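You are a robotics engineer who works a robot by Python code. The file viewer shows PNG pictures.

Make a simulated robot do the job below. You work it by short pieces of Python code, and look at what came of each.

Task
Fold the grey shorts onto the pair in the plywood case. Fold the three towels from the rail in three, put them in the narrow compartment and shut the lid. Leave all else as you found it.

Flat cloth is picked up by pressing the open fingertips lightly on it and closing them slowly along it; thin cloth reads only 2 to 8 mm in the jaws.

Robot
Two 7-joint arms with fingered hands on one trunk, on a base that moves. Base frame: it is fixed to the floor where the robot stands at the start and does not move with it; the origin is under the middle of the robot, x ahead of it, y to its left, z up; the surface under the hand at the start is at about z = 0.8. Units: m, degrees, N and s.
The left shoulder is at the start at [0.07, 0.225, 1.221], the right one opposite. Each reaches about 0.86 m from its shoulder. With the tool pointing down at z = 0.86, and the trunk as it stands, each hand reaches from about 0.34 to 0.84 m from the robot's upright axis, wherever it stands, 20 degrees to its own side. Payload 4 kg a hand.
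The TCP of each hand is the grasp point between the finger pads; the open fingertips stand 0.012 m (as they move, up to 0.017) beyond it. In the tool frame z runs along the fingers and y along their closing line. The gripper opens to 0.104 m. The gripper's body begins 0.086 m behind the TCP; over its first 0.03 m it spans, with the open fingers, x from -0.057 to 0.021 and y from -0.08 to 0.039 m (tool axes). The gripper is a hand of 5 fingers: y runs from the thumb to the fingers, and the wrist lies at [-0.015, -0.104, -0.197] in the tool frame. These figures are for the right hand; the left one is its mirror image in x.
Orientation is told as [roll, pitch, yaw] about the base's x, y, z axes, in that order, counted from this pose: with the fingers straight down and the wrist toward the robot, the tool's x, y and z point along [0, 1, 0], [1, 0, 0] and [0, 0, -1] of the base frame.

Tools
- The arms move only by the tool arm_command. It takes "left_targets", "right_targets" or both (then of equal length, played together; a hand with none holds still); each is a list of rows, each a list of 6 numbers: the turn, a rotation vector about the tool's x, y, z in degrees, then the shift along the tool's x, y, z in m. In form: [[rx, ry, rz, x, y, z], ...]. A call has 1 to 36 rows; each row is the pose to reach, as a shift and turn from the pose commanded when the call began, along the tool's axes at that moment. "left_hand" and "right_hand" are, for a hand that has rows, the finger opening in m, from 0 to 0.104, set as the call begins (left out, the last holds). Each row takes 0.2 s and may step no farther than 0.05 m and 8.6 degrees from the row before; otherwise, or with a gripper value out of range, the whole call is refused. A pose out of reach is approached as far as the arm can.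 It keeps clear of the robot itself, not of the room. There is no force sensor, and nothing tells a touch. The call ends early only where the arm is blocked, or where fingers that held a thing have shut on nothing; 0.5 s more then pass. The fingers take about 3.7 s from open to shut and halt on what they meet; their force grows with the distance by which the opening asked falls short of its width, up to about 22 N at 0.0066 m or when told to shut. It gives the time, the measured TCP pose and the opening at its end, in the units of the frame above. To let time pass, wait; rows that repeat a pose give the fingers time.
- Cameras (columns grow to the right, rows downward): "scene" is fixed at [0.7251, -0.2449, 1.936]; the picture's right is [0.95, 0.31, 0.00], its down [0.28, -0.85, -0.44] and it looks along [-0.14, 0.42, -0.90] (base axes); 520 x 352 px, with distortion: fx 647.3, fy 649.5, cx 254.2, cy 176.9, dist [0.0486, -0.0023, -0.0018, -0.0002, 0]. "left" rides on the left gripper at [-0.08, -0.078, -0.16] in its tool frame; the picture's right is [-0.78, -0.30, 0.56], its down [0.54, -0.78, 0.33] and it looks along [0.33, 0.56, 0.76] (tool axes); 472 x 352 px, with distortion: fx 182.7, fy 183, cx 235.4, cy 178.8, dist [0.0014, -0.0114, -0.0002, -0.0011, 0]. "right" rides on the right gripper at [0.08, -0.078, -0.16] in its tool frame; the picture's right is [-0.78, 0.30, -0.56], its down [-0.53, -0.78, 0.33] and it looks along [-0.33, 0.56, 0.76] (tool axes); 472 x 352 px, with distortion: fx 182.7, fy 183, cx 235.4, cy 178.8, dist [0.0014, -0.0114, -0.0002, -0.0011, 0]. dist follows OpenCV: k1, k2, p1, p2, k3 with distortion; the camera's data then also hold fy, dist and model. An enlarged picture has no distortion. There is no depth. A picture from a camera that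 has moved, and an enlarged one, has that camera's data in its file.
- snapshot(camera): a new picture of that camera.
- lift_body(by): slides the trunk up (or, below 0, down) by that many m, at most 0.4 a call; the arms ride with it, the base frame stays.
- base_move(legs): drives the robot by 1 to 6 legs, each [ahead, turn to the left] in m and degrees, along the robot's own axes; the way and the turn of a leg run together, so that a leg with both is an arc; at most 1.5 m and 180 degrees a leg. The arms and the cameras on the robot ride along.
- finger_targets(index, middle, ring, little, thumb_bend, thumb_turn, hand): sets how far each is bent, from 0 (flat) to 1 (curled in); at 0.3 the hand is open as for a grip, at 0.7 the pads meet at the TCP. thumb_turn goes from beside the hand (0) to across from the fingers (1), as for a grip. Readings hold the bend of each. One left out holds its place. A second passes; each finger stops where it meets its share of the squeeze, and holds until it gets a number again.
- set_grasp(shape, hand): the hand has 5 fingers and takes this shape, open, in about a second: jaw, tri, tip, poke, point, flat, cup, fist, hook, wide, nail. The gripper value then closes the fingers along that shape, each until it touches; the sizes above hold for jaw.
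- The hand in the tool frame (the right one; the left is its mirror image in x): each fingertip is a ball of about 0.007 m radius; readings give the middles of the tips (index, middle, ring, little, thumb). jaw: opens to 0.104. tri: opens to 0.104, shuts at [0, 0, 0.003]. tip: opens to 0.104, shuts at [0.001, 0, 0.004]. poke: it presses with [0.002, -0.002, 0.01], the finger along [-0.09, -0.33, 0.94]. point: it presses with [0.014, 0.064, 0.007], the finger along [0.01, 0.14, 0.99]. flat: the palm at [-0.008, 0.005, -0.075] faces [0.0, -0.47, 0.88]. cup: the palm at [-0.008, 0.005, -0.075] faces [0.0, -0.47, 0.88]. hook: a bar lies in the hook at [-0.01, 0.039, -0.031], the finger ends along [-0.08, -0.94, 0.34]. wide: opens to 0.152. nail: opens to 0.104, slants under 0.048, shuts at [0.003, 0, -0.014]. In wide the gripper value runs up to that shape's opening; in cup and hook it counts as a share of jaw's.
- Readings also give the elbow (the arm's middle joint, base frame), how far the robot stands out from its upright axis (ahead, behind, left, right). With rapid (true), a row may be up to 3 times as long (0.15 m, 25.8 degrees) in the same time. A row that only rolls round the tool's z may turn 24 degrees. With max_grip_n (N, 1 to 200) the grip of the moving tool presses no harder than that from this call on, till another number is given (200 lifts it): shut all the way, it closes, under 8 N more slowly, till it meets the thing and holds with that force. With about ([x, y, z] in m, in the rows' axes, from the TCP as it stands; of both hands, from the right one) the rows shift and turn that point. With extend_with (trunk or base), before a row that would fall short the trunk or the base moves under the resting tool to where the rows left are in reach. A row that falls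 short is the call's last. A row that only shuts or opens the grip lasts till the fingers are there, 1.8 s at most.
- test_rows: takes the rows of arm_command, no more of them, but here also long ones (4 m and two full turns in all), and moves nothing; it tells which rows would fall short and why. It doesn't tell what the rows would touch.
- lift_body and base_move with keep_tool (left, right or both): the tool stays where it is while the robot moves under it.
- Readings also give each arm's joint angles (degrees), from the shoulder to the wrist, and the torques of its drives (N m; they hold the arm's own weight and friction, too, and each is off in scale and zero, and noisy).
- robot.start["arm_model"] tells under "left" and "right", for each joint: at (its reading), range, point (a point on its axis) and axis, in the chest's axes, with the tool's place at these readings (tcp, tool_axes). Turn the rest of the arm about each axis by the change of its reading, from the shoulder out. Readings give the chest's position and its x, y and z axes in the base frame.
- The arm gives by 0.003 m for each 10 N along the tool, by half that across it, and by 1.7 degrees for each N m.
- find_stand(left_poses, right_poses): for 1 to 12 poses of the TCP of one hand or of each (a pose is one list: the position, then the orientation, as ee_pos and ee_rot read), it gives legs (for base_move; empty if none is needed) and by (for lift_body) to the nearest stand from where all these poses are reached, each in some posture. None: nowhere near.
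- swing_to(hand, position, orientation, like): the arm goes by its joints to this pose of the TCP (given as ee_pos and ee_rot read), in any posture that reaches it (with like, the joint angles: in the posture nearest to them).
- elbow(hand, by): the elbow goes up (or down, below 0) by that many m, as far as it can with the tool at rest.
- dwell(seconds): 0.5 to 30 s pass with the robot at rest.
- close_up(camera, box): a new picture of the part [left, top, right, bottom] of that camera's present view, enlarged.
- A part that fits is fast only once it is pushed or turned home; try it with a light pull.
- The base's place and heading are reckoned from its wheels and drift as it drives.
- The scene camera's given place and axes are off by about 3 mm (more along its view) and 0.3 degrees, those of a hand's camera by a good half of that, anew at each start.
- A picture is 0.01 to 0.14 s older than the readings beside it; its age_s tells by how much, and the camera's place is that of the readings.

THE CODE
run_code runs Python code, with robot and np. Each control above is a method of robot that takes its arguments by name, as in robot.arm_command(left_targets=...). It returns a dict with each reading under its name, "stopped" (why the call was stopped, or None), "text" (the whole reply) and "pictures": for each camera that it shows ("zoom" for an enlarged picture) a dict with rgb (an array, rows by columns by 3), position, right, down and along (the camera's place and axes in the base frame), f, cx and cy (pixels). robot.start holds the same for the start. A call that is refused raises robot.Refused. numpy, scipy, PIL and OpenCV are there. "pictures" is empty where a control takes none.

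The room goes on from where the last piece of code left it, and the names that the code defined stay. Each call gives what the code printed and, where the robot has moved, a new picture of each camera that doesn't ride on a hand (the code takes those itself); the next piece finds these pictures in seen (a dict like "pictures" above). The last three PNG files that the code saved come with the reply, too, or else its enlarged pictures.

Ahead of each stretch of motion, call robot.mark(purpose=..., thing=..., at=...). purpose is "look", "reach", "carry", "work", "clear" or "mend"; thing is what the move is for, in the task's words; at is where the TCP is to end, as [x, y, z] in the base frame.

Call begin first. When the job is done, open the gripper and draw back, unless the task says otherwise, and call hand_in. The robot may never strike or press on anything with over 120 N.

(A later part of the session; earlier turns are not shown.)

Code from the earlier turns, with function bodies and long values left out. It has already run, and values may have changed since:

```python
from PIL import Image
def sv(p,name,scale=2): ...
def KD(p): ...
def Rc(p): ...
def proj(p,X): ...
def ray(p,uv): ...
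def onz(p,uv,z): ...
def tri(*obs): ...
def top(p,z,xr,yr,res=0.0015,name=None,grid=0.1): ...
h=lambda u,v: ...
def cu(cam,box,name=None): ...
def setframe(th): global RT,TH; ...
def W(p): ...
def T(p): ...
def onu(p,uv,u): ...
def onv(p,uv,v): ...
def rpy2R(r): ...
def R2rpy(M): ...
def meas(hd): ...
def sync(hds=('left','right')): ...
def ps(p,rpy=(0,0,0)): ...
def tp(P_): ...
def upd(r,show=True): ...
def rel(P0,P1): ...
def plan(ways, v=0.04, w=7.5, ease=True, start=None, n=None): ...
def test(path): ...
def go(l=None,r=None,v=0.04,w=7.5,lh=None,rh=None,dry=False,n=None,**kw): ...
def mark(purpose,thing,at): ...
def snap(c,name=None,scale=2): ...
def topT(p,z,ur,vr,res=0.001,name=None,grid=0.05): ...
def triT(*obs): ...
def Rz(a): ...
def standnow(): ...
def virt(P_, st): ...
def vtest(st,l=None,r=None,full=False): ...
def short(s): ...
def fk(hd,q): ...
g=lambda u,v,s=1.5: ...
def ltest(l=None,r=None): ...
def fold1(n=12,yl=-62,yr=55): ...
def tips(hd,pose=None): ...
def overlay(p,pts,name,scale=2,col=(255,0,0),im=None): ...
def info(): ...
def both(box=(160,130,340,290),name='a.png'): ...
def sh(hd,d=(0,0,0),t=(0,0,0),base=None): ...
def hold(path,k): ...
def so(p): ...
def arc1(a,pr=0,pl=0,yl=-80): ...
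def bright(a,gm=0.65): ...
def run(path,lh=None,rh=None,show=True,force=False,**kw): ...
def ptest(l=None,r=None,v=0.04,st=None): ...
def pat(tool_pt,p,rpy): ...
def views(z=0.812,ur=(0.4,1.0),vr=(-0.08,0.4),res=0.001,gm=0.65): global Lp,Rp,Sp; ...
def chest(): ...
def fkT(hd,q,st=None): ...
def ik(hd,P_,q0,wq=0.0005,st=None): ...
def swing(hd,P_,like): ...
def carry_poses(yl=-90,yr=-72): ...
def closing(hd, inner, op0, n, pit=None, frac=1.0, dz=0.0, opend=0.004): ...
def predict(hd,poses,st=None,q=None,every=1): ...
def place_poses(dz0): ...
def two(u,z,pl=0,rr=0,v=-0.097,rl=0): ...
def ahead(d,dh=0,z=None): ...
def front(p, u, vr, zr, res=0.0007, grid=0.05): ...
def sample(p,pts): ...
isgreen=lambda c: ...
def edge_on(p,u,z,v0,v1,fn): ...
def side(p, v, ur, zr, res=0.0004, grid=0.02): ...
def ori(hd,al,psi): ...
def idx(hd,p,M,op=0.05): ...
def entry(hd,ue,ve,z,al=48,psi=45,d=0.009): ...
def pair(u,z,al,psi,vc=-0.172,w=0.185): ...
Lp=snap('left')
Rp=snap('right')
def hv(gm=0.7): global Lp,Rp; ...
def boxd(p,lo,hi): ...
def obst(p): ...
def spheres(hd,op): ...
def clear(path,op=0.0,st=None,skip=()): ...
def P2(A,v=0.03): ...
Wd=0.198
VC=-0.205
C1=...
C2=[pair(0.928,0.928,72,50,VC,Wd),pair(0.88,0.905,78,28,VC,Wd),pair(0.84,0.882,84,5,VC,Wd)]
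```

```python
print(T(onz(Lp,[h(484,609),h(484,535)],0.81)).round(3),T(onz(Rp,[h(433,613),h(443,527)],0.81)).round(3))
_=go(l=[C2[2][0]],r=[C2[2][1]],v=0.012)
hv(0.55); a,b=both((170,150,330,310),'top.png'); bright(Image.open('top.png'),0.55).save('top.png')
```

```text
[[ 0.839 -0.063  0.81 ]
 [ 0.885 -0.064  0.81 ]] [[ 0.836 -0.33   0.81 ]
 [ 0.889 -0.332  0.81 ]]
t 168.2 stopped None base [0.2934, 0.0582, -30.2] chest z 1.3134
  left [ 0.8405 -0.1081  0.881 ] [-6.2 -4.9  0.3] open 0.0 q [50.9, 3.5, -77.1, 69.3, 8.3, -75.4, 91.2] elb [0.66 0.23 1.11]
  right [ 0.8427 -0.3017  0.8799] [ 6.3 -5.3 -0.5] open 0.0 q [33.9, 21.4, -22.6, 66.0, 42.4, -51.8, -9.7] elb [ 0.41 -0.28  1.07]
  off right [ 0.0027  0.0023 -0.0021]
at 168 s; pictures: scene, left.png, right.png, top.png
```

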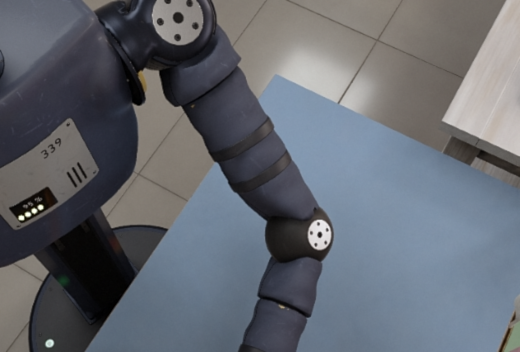

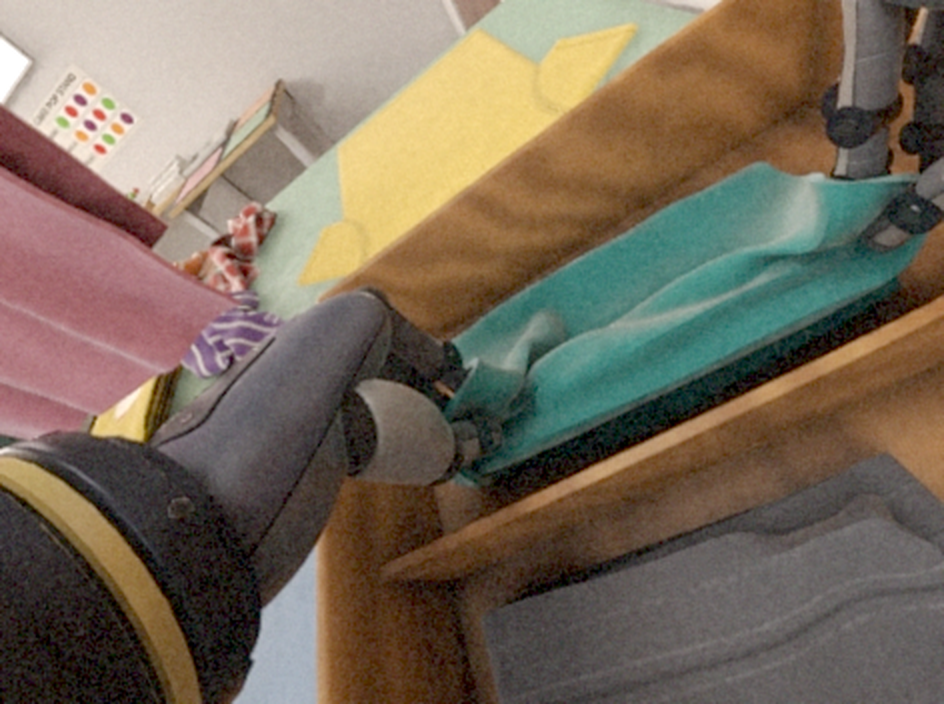

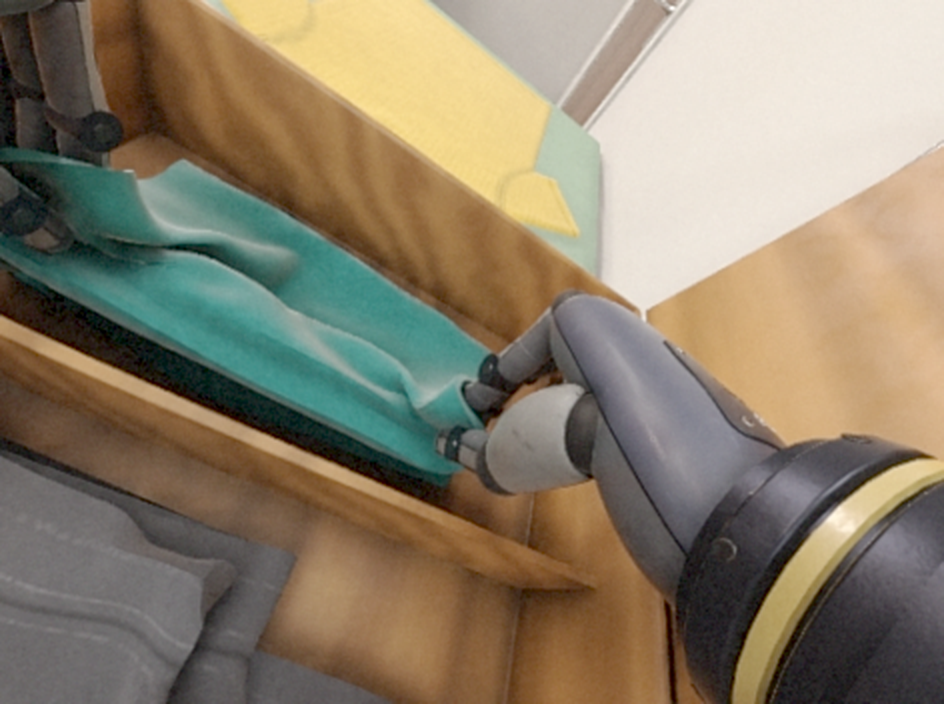

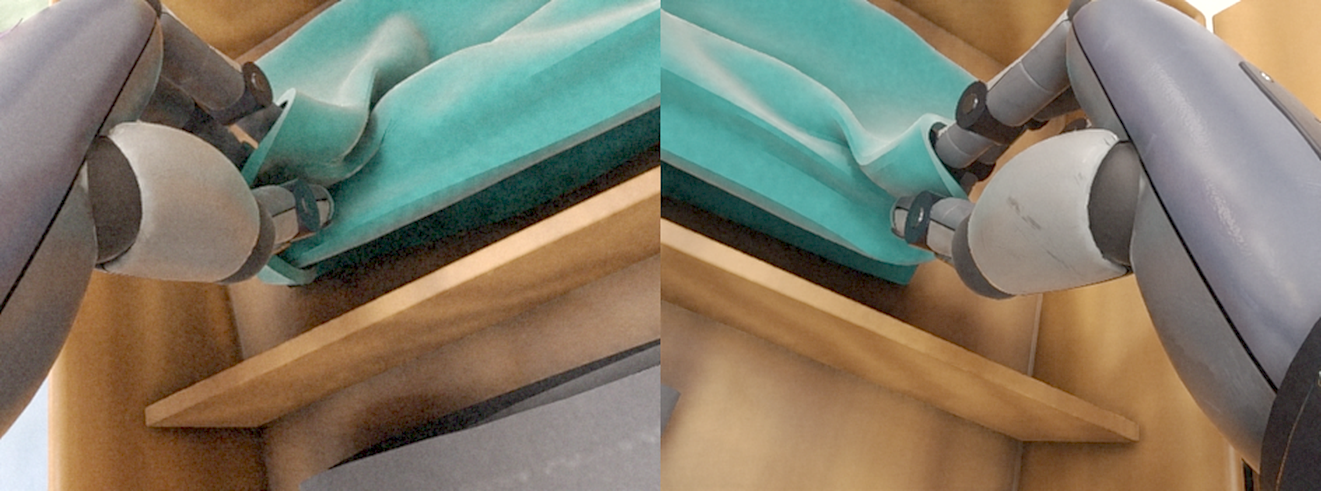

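```python
def release_path(z=0.872,u=0.838,vc=None,w=None,psi=-8):
    vc=VC if vc is None else vc; w=Wd if w is None else w
    D=[pair(u,z,84,psi,vc,w)]; E=[pair(u+0.011,z,84,psi,vc,w+0.004)]
    F=[pair(u+0.012,z+0.006,88,psi,vc,w+0.036),pair(u+0.012,z+0.03,90,psi,vc,w+0.056),pair(u+0.005,z+0.09,90,0,vc,w+0.06)]
    return D,E,F
D,E,F=release_path()
clear(P2(D,0.01)); clear({'left':[E[0][0]]+[a[0] for a in F],'right':[E[0][1]]+[a[1] for a in F]},op=0.03); print(ptest([a[0] for a in D+E+F],[a[1] for a in D+E+F]))
```

```text
left 2 rows; ik err 0.000; j6 -74..-73; elbow end [0.66 0.22 1.12] {'hand left wall': (0.021, 1, 14), 'hand divider': (0.009, 1, 17)}
right 2 rows; ik err 0.000; j6 -63..-58; elbow end [ 0.46 -0.28  1.09] {'hand divider': (0.009, 1, 17)}
left 4 rows; ik err 0.000; j6 -90..-72; elbow end [0.69 0.24 1.14] {'hand left wall': (0.001, 2, 12), 'hand divider': (0.009, 0, 17)}
right 4 rows; ik err 0.000; j6 -67..-62; elbow end [ 0.44 -0.31  1.1 ] {'hand right wall': (0.022, 2, 12), 'hand divider': (0.009, 0, 17)}
OK
at 168 s; pictures: scene
```

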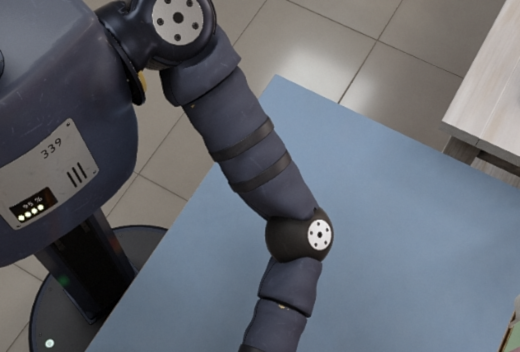

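```python
_=go(l=[D[0][0]],r=[D[0][1]],v=0.01,show=False)
mark('clear','green towel',(0.845,-0.33,0.96))
_=run(hold(plan({'left':[E[0][0]],'right':[E[0][1]]},n=4,ease=False),1),lh=0.03,rh=0.03)
hv(0.55); a,b=both((170,150,330,310),'top.png'); bright(Image.open('top.png'),0.55).save('top.png')
```

```text
t 170.4 stopped None base [0.2934, 0.0582, -30.2] chest z 1.3134
  left [ 0.8506 -0.1045  0.8704] [-6.1  8.  -0.9] open 0.0299 q [52.8, 2.1, -70.8, 60.2, 22.7, -71.4, 78.9] elb [0.66 0.22 1.12]
  right [ 0.8511 -0.3044  0.8704] [6.4 7.9 1. ] open 0.0292 q [45.8, 16.7, -26.5, 48.4, 42.2, -61.0, -12.7] elb [ 0.47 -0.27  1.1 ]
at 170 s; pictures: scene, left.png, right.png, top.png
```

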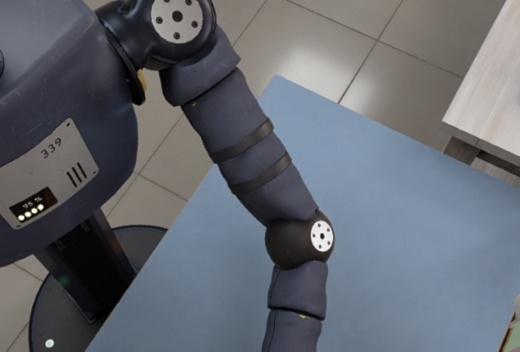

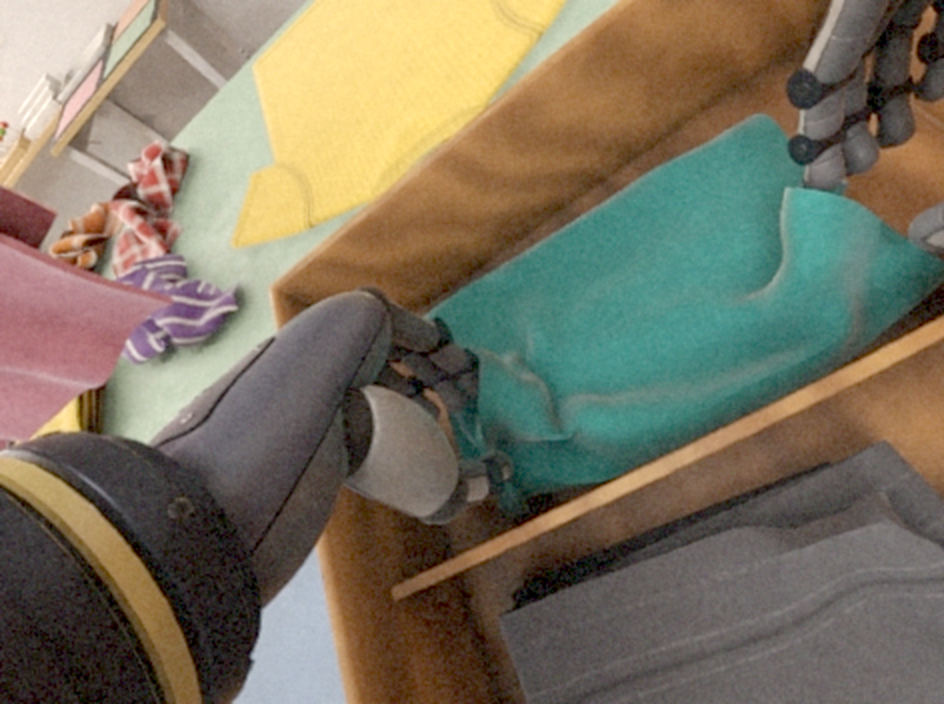

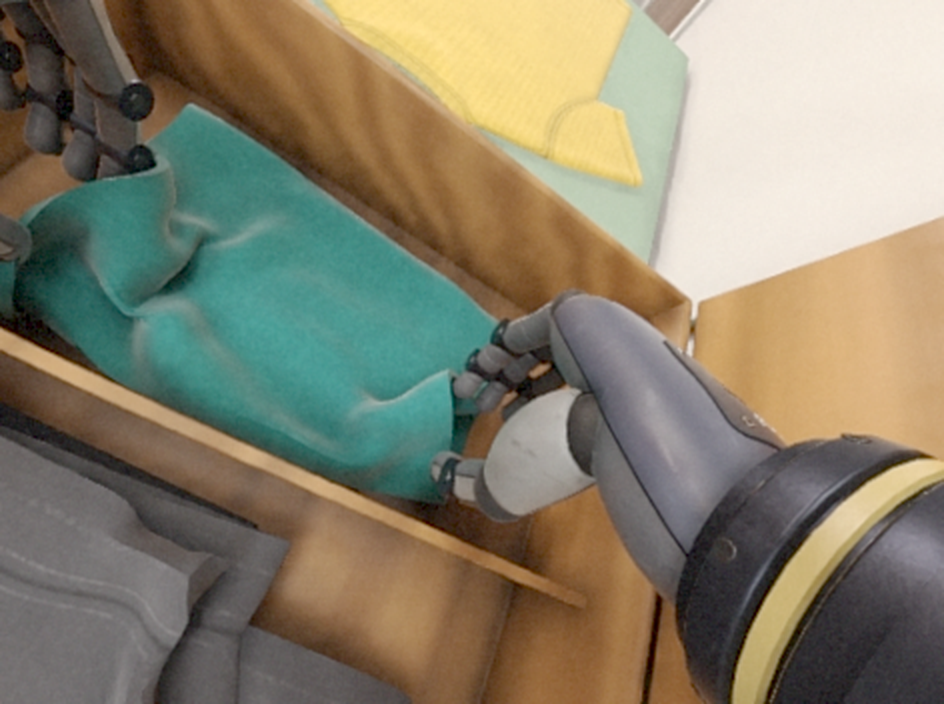

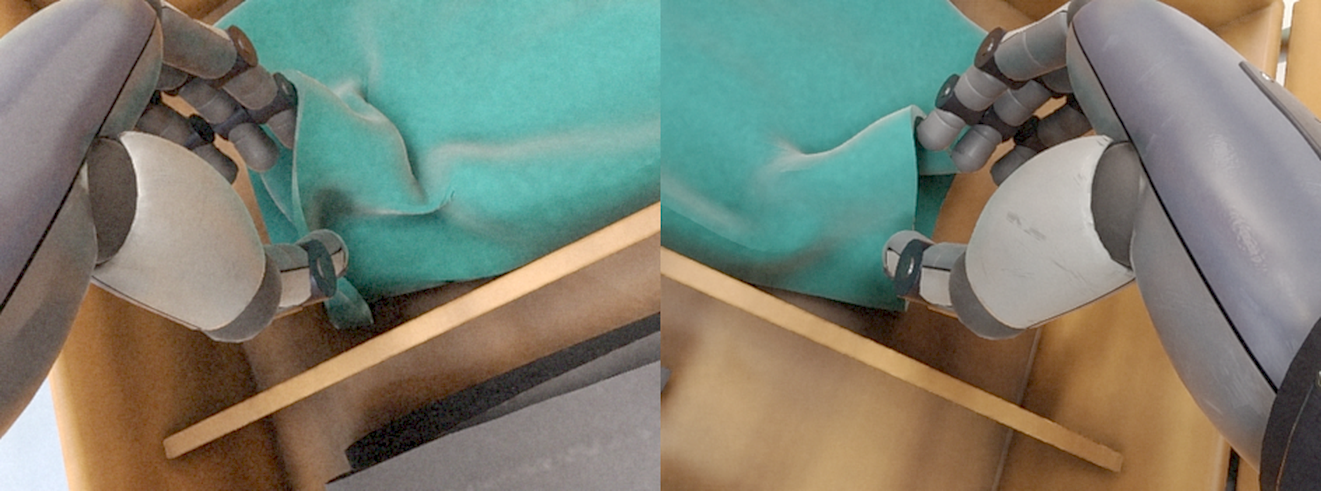

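```python
F=[pair(0.85,0.876,88,-8,VC-0.002,Wd+0.034),pair(0.85,0.91,90,-8,VC-0.003,Wd+0.05),pair(0.835,0.98,88,0,VC,Wd+0.06)]
clear(P2(F,0.015),op=0.03)
_=go(l=[a[0] for a in F],r=[a[1] for a in F],v=[0.01,0.015,0.03])
views(z=0.825,ur=(0.72,1.04),vr=(-0.44,0.0),res=0.001,gm=0.6)
```

```text
left 10 rows; ik err 0.000; j6 -92..-74; elbow end [0.69 0.25 1.14] {'hand left wall': (0.008, 3, 12), 'hand divider': (0.01, 0, 17)}
right 10 rows; ik err 0.000; j6 -70..-61; elbow end [ 0.43 -0.32  1.1 ] {'hand right wall': (0.023, 3, 12), 'hand divider': (0.01, 0, 17)}
t 172.6 stopped None base [0.2934, 0.0582, -30.2] chest z 1.3132
  left [ 0.8367 -0.076   0.9786] [-2.2  0.1 -0. ] open 0.0303 q [58.8, 9.3, -72.3, 83.7, 21.2, -91.4, 83.7] elb [0.69 0.25 1.15]
  right [ 0.8377 -0.3334  0.9784] [ 2.2 -0.3  0.2] open 0.0292 q [42.2, 25.9, -22.9, 73.4, 41.2, -69.4, -5.2] elb [ 0.43 -0.32  1.1 ]
at 173 s; pictures: scene, left.png, right.png, top.png
```

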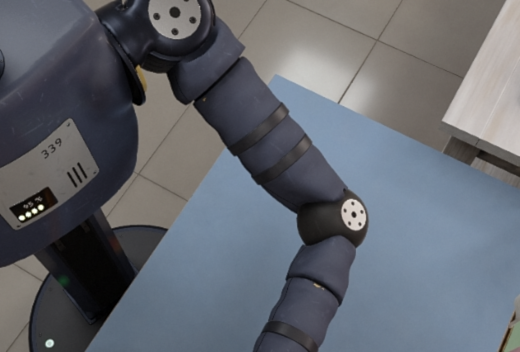

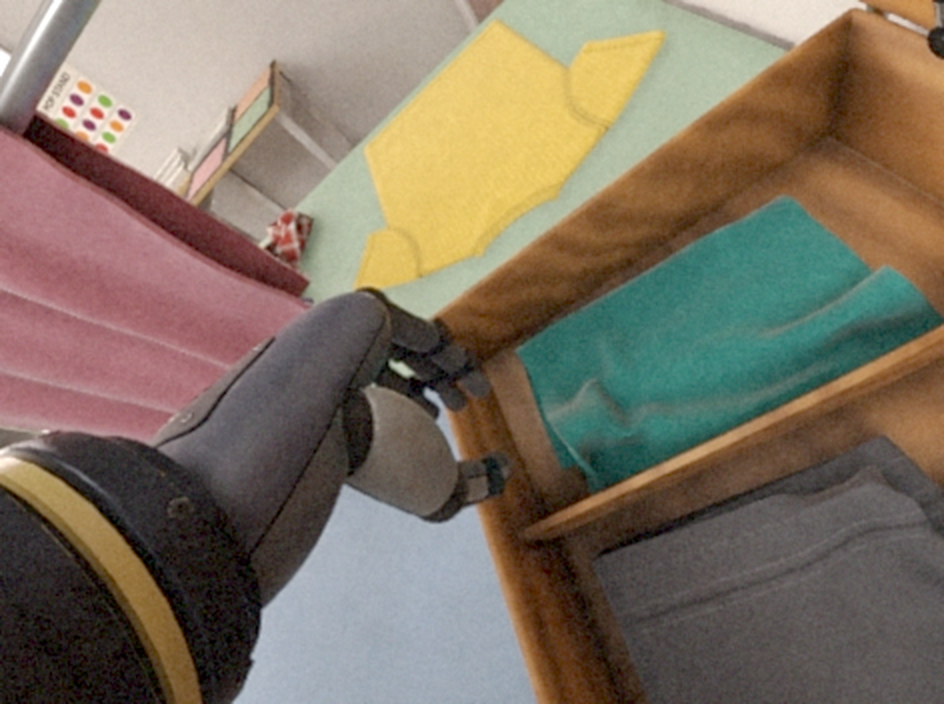

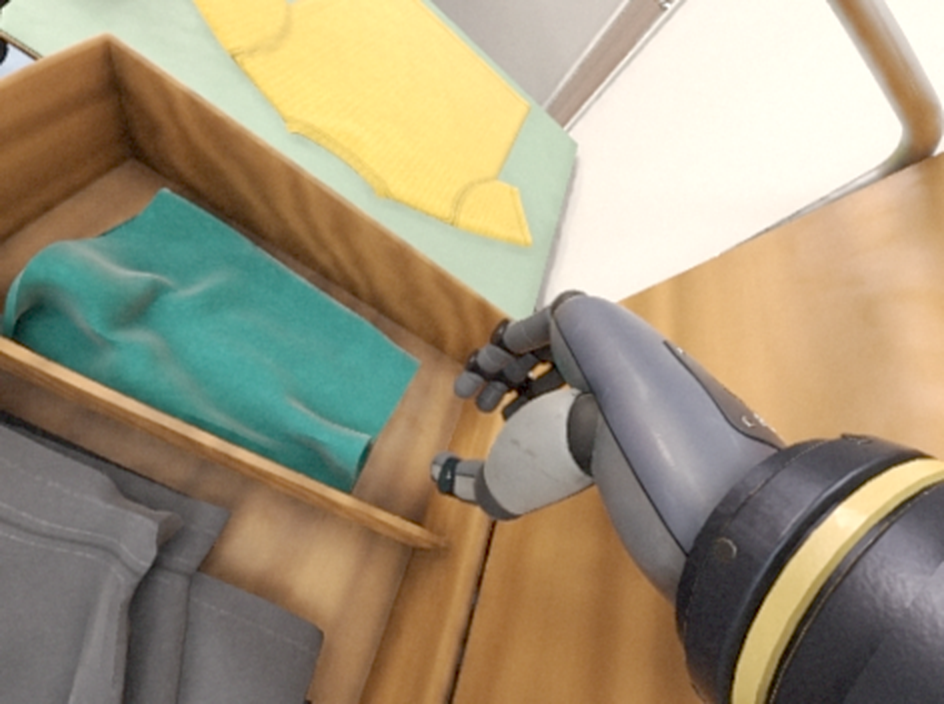

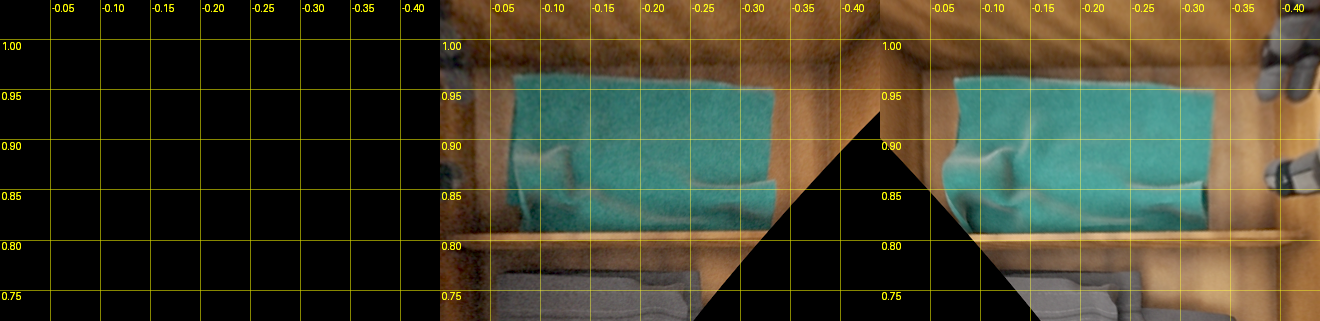

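```python
za=cu('left',[240,150,360,260]); bright(za['rgb'],0.5).resize((944,702),Image.LANCZOS).save('a.png')
zb=cu('right',[0,85,110,200]); bright(zb['rgb'],0.55).resize((944,702),Image.LANCZOS).save('b.png')
zc=cu('right',[130,160,230,260]); bright(zc['rgb'],0.55).resize((944,702),Image.LANCZOS).save('c.png')
print(triT((Lp,h(515,350)),(Rp,h(165,189))),triT((Lp,h(787,197)),(Rp,h(420,362))),triT((Lp,h(886,267)),(Rp,h(370,437))))
```

```text
(array([ 0.9648, -0.0729,  0.8215]), [array([0.4, 0.5]), array([ 0.5, -0.7])]) (array([ 0.9485, -0.3327,  0.8251]), [array([-0.2, -0.4]), array([-0.2,  0.3])]) (array([ 0.8488, -0.3157,  0.8558]), [array([0.2, 0.1]), array([ 0.1, -0.1])])
at 173 s; pictures: a.png, b.png, c.png
```

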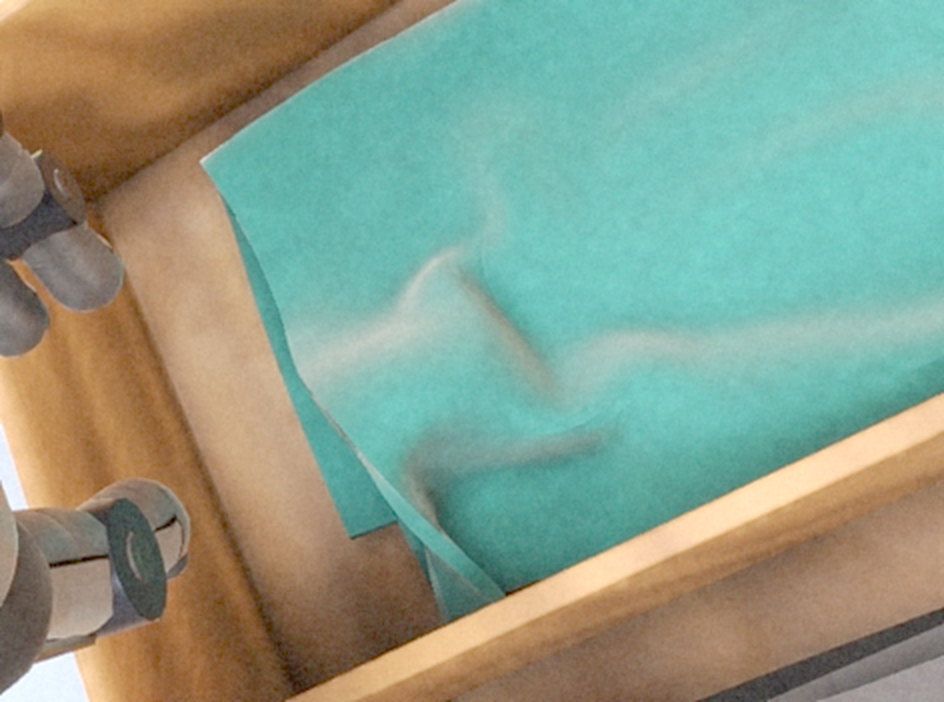

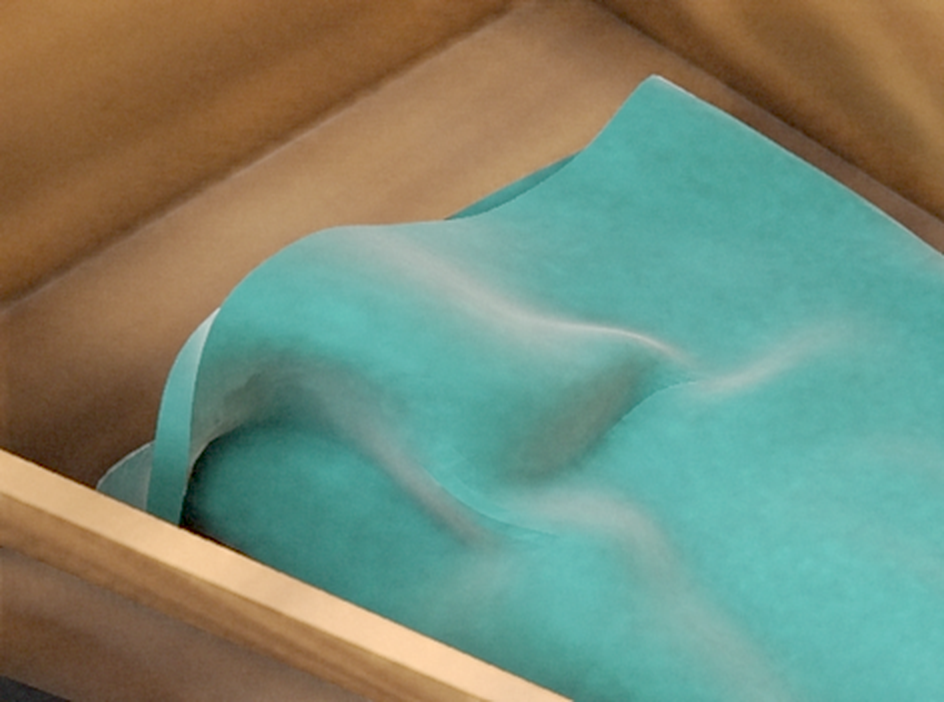

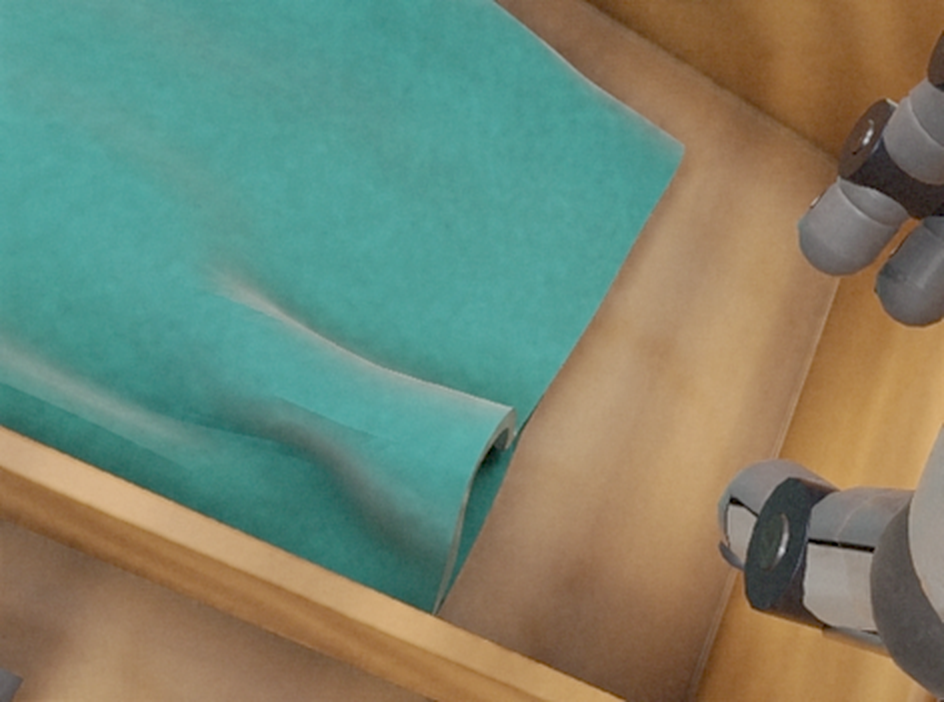

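```python
sync()
Ws=0.20; VS=-0.2
G=[pair(0.89,0.91,90,10,VS,Ws+0.01),pair(0.906,0.85,90,14,VS,Ws),pair(0.906,0.827,90,14,VS,Ws)]
H=[pair(0.948,0.827,90,22,VS,Ws),pair(0.948,0.85,90,22,VS,Ws),pair(0.90,0.96,90,10,VS,Ws+0.02)]
clear(P2(G+H,0.012),skip=('table',)); print(ptest([a[0] for a in G+H],[a[1] for a in G+H]))
```

```text
left 32 rows; ik err 0.001; j6 -90..-50; elbow end [0.69 0.23 1.16] {'hand left wall': (0.015, 18, 20), 'hand far wall': (0.011, 18, 2), 'hand divider': (0.025, 14, 19)}
right 32 rows; ik err 0.010; j6 -68..-18; elbow end [ 0.46 -0.26  1.09] {'hand far wall': (0.011, 18, 2), 'hand divider': (0.025, 14, 19)}
OK
at 173 s; pictures: scene
```

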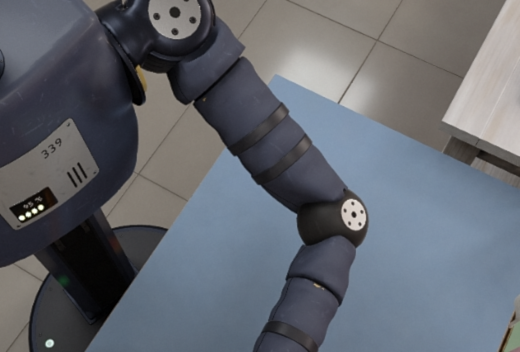

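```python
import inspect
views(z=0.82,ur=(0.75,1.05),vr=(-0.45,0.02),res=0.0007)
```

```text
at 173 s; pictures: left.png, right.png
```

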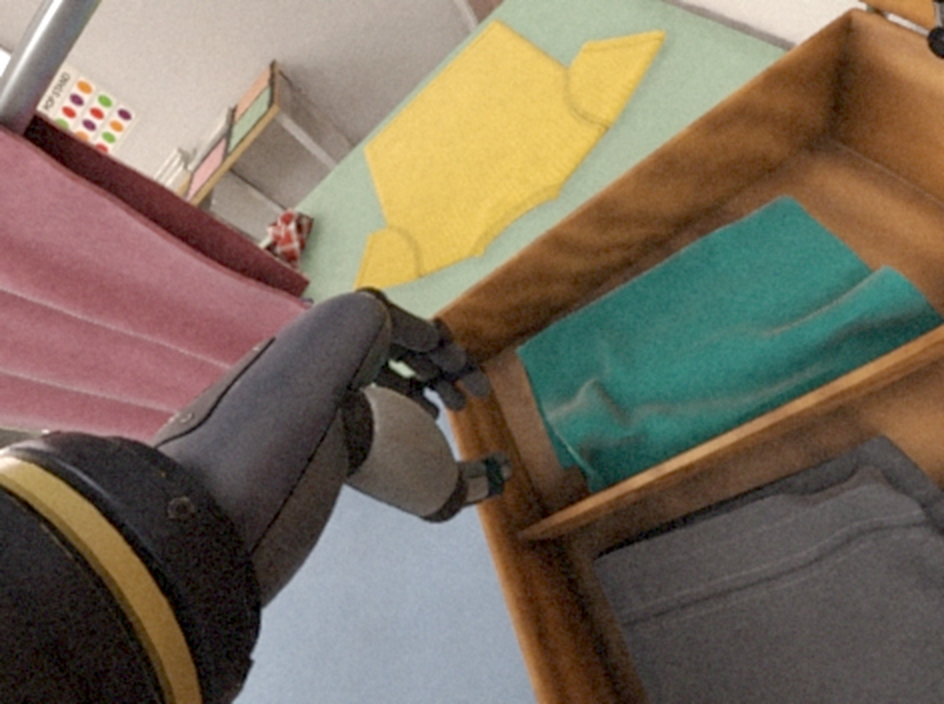

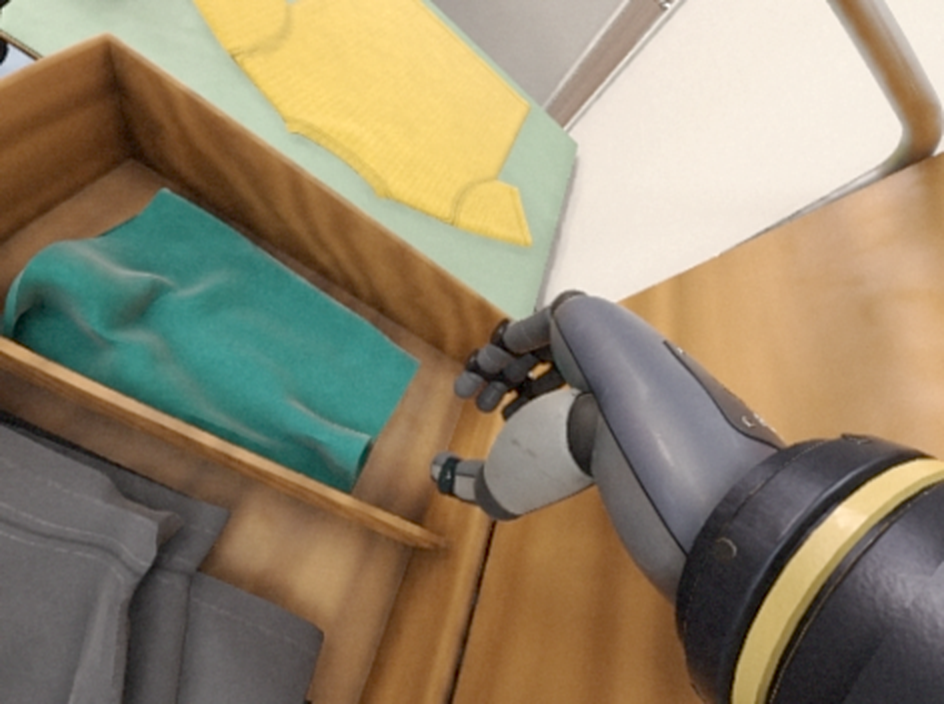

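```python
import time
mark('work','green towel',(0.906,-0.2,0.827))
r=go(l=[a[0] for a in G],r=[a[1] for a in G],v=[0.035,0.03,0.012],lh=0,rh=0)
info(); hv()
```

```text
t 174.7 stopped None base [0.2934, 0.0582, -30.2] chest z 1.3131
  left [ 0.9053 -0.1002  0.8272] [  0.1 -14.3  -0. ] open 0.0 q [52.1, -6.3, -83.3, 40.8, -0.2, -61.3, 94.9] elb [0.64 0.18 1.12]
  right [ 0.9053 -0.3     0.8269] [  0.  -13.8   0.1] open 0.0 q [40.9, 12.4, -25.9, 40.7, 45.3, -28.2, -24.2] elb [ 0.47 -0.25  1.08]
left tips z [0.8245 0.8248 0.8278 0.8387 0.8249] bend [0.7, 0.72, 0.72, 0.72, 0.73, 1.0] tq [15.85, -3.4, 3.06, 3.45, -1.12, -0.03, 0.01] dz [-0.0007 -0.      0.0002]
right tips z [0.8258 0.8249 0.8275 0.8387 0.8338] bend [0.72, 0.72, 0.72, 0.72, 0.73, 1.0] tq [16.36, 0.46, 2.06, 5.37, 0.07, 0.95, 0.14] dz [-0.0007  0.0002 -0.0001]
at 175 s; pictures: scene, left.png, right.png
```

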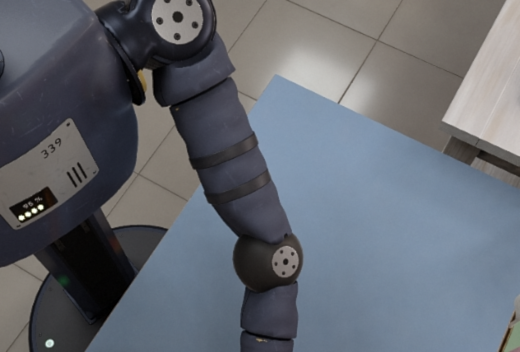

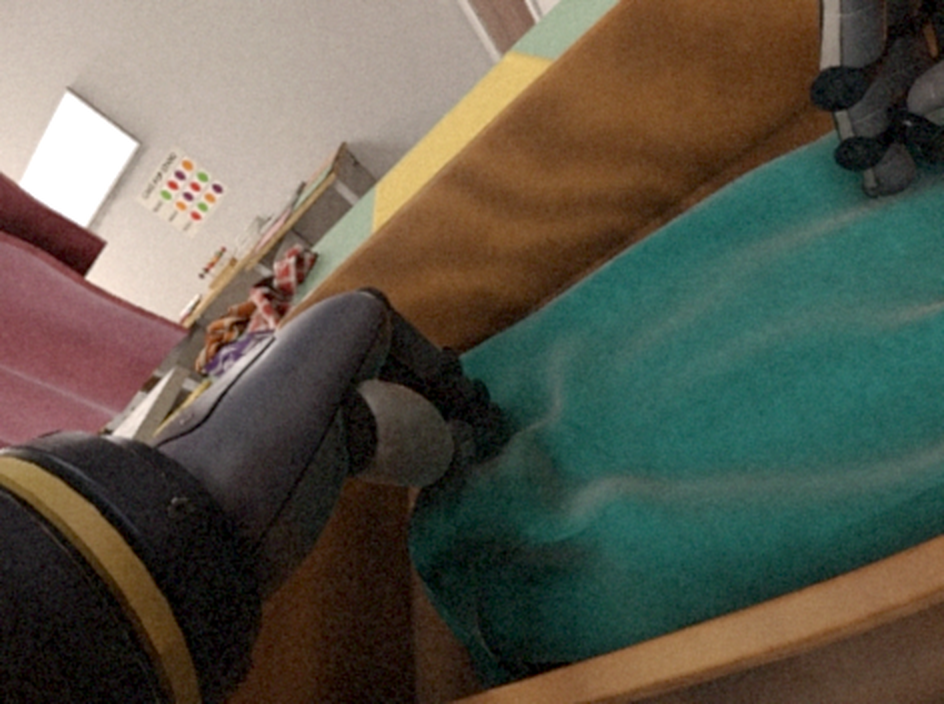

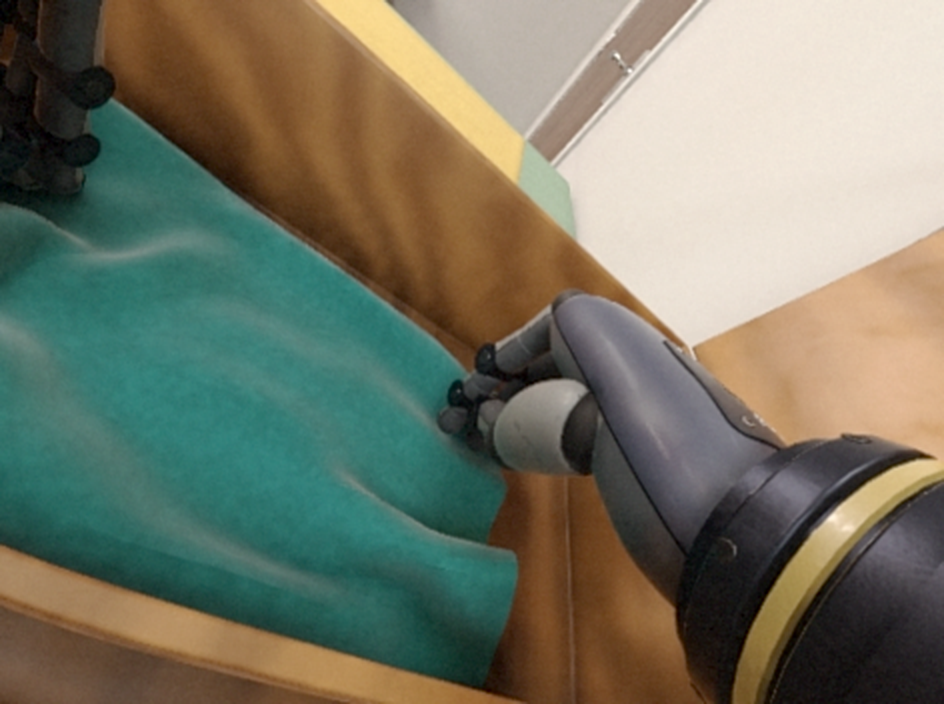

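```python
mark('work','green towel',(0.943,-0.2,0.825))
l=[sh('left',(0.003,0,-0.002)),sh('left',(-0.005,0,-0.002),base=H[0][0])]
r_=[sh('right',(0.003,0,-0.002)),sh('right',(-0.005,0,-0.002),base=H[0][1])]
r=go(l=l,r=r_,v=0.010)
info(); hv()
```

```text
t 176.3 stopped None base [0.2934, 0.0582, -30.2] chest z 1.3131
  left [ 0.9426 -0.1007  0.8256] [  0.1 -21.9  -0. ] open 0.0 q [52.8, -13.7, -86.1, 22.2, -8.2, -51.5, 102.6] elb [0.62 0.14 1.12]
  right [ 0.9421 -0.2997  0.8249] [ -0.  -21.6  -0. ] open 0.0 q [49.3, 5.4, -17.7, 17.6, 79.5, -17.6, -69.5] elb [ 0.51 -0.22  1.11]
left tips z [0.8235 0.8223 0.825  0.8369 0.8232] bend [0.7, 0.72, 0.72, 0.72, 0.73, 1.0] tq [16.38, -3.74, 1.76, 2.65, -1.1, -0.13, 0.02] dz [-0.0005 -0.0006  0.0006]
right tips z [0.8233 0.8235 0.8254 0.8365 0.8356] bend [0.72, 0.73, 0.72, 0.72, 0.73, 1.0] tq [17.32, -0.19, 0.38, 5.19, 0.17, 0.62, 0.14] dz [-0.0008  0.0005 -0.0001]
at 176 s; pictures: scene, left.png, right.png
```

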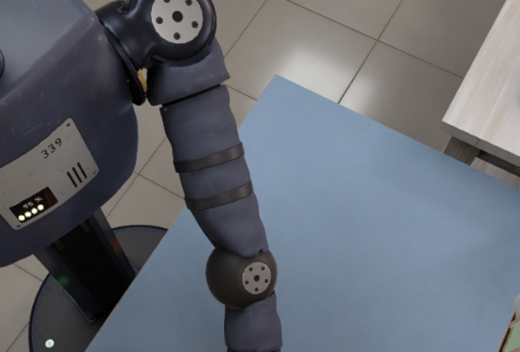

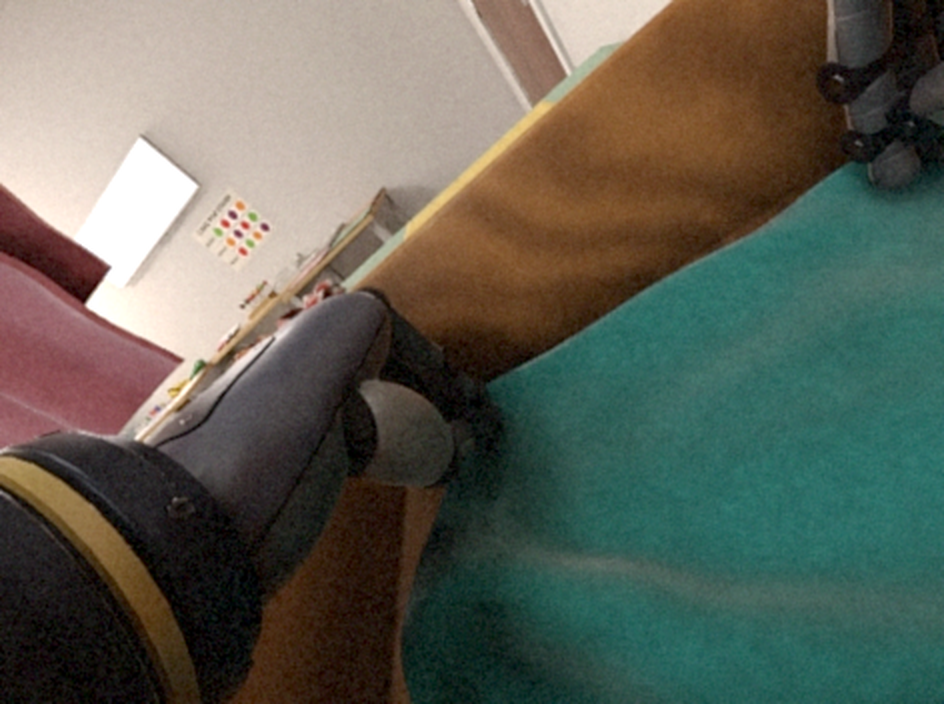

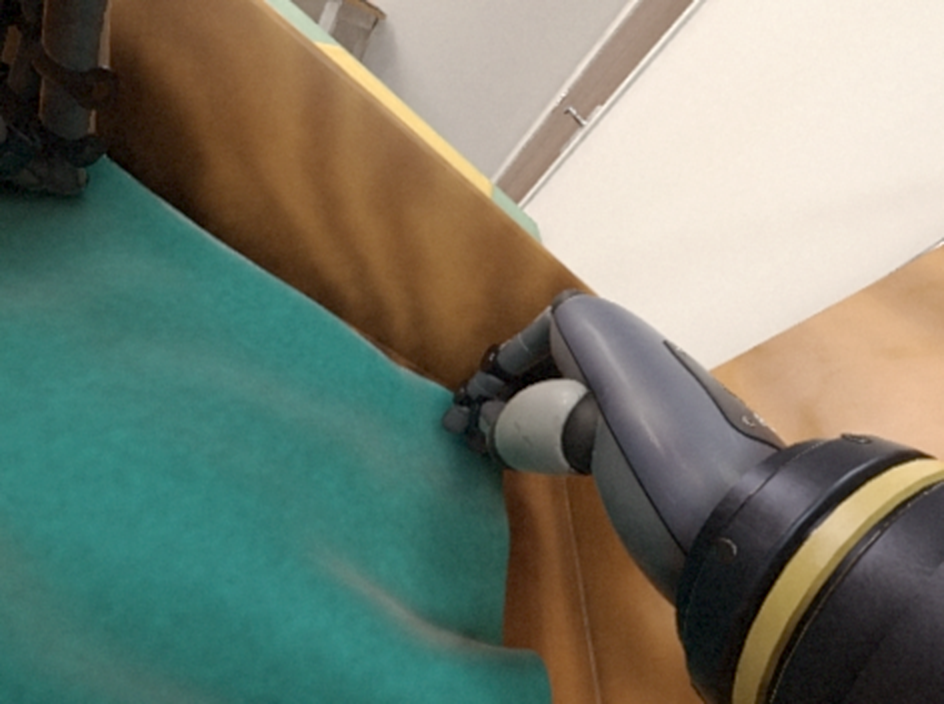

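```python
mark('clear','green towel',(0.90,-0.2,0.96))
r=go(l=[sh('left',(-0.005,0,0),base=H[1][0]),H[2][0]],r=[sh('right',(-0.005,0,0),base=H[1][1]),H[2][1]],v=[0.02,0.04])
views(z=0.825,ur=(0.75,1.05),vr=(-0.45,0.02),res=0.0007)
Image.open('top.png').save('top.png')
```

```text
t 178.2 stopped None base [0.2934, 0.0582, -30.2] chest z 1.3135
  left [ 0.8994 -0.09    0.9601] [  0.2 -10.1  -0. ] open 0.0 q [60.6, 4.6, -77.0, 69.1, 12.3, -81.6, 84.0] elb [0.69 0.23 1.16]
  right [ 0.8997 -0.3099  0.9597] [ -0.2 -10.   -0.2] open 0.0 q [44.6, 21.7, -29.9, 65.0, 38.1, -51.8, -3.3] elb [ 0.45 -0.3   1.1 ]
at 178 s; pictures: scene, left.png, right.png
```

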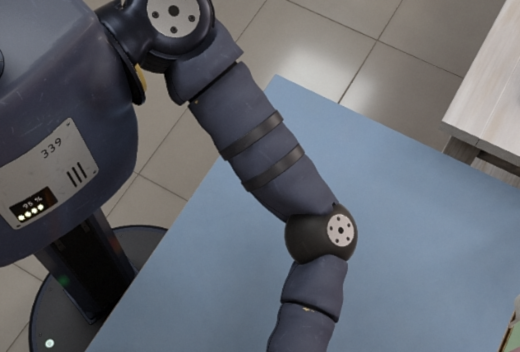

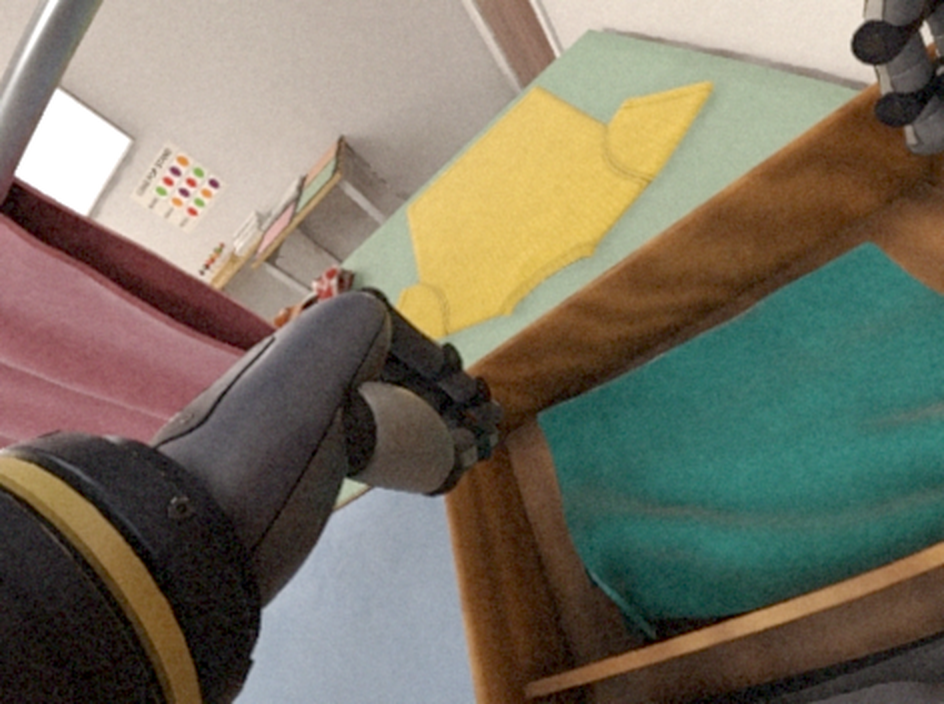

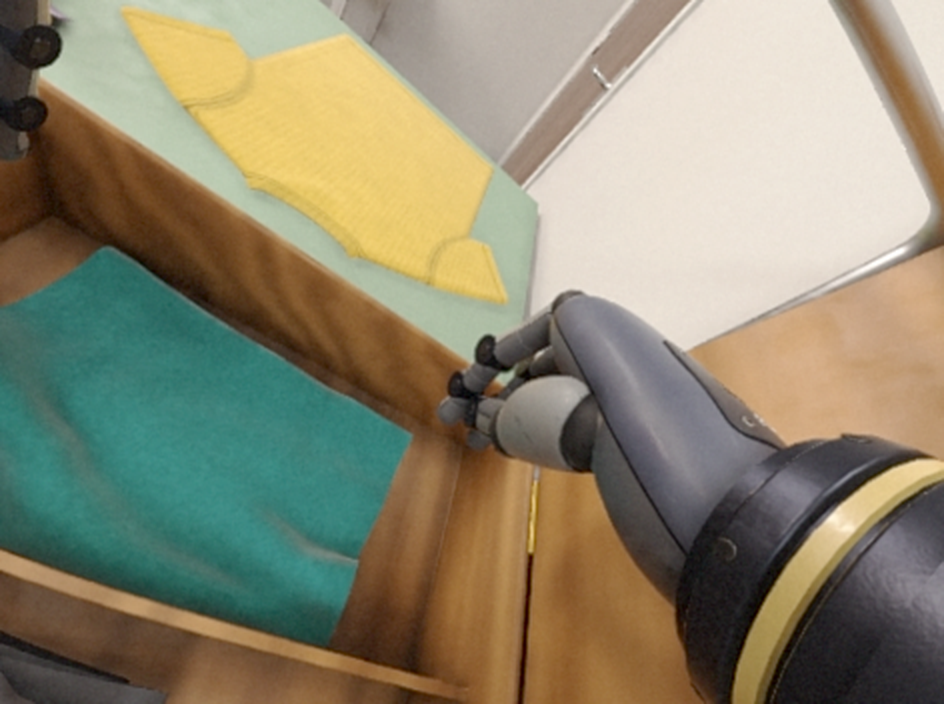

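```python
im=np.hstack([np.array(bright(topT(p,0.825,(0.76,1.02),(-0.42,0.0),res=0.0007),0.65)) for p in (Lp,Rp)]); Image.fromarray(im).save('t2.png')
print('far left',triT((Lp,h(538,414)),(Rp,h(106,246))))
print('far right',triT((Lp,h(866,241)),(Rp,h(412,435))))
a=cu('left',(255,190,415,340),'a.png'); b=cu('right',(70,200,230,340),'b.png')
```

```text
far left (array([ 0.9695, -0.0788,  0.8308]), [array([0.5, 0.7]), array([ 0.6, -0.9])])
far right (array([ 0.962 , -0.3363,  0.8233]), [array([0.5, 0.5]), array([ 0.2, -0.4])])
at 178 s; pictures: t2.png, a.png, b.png
```

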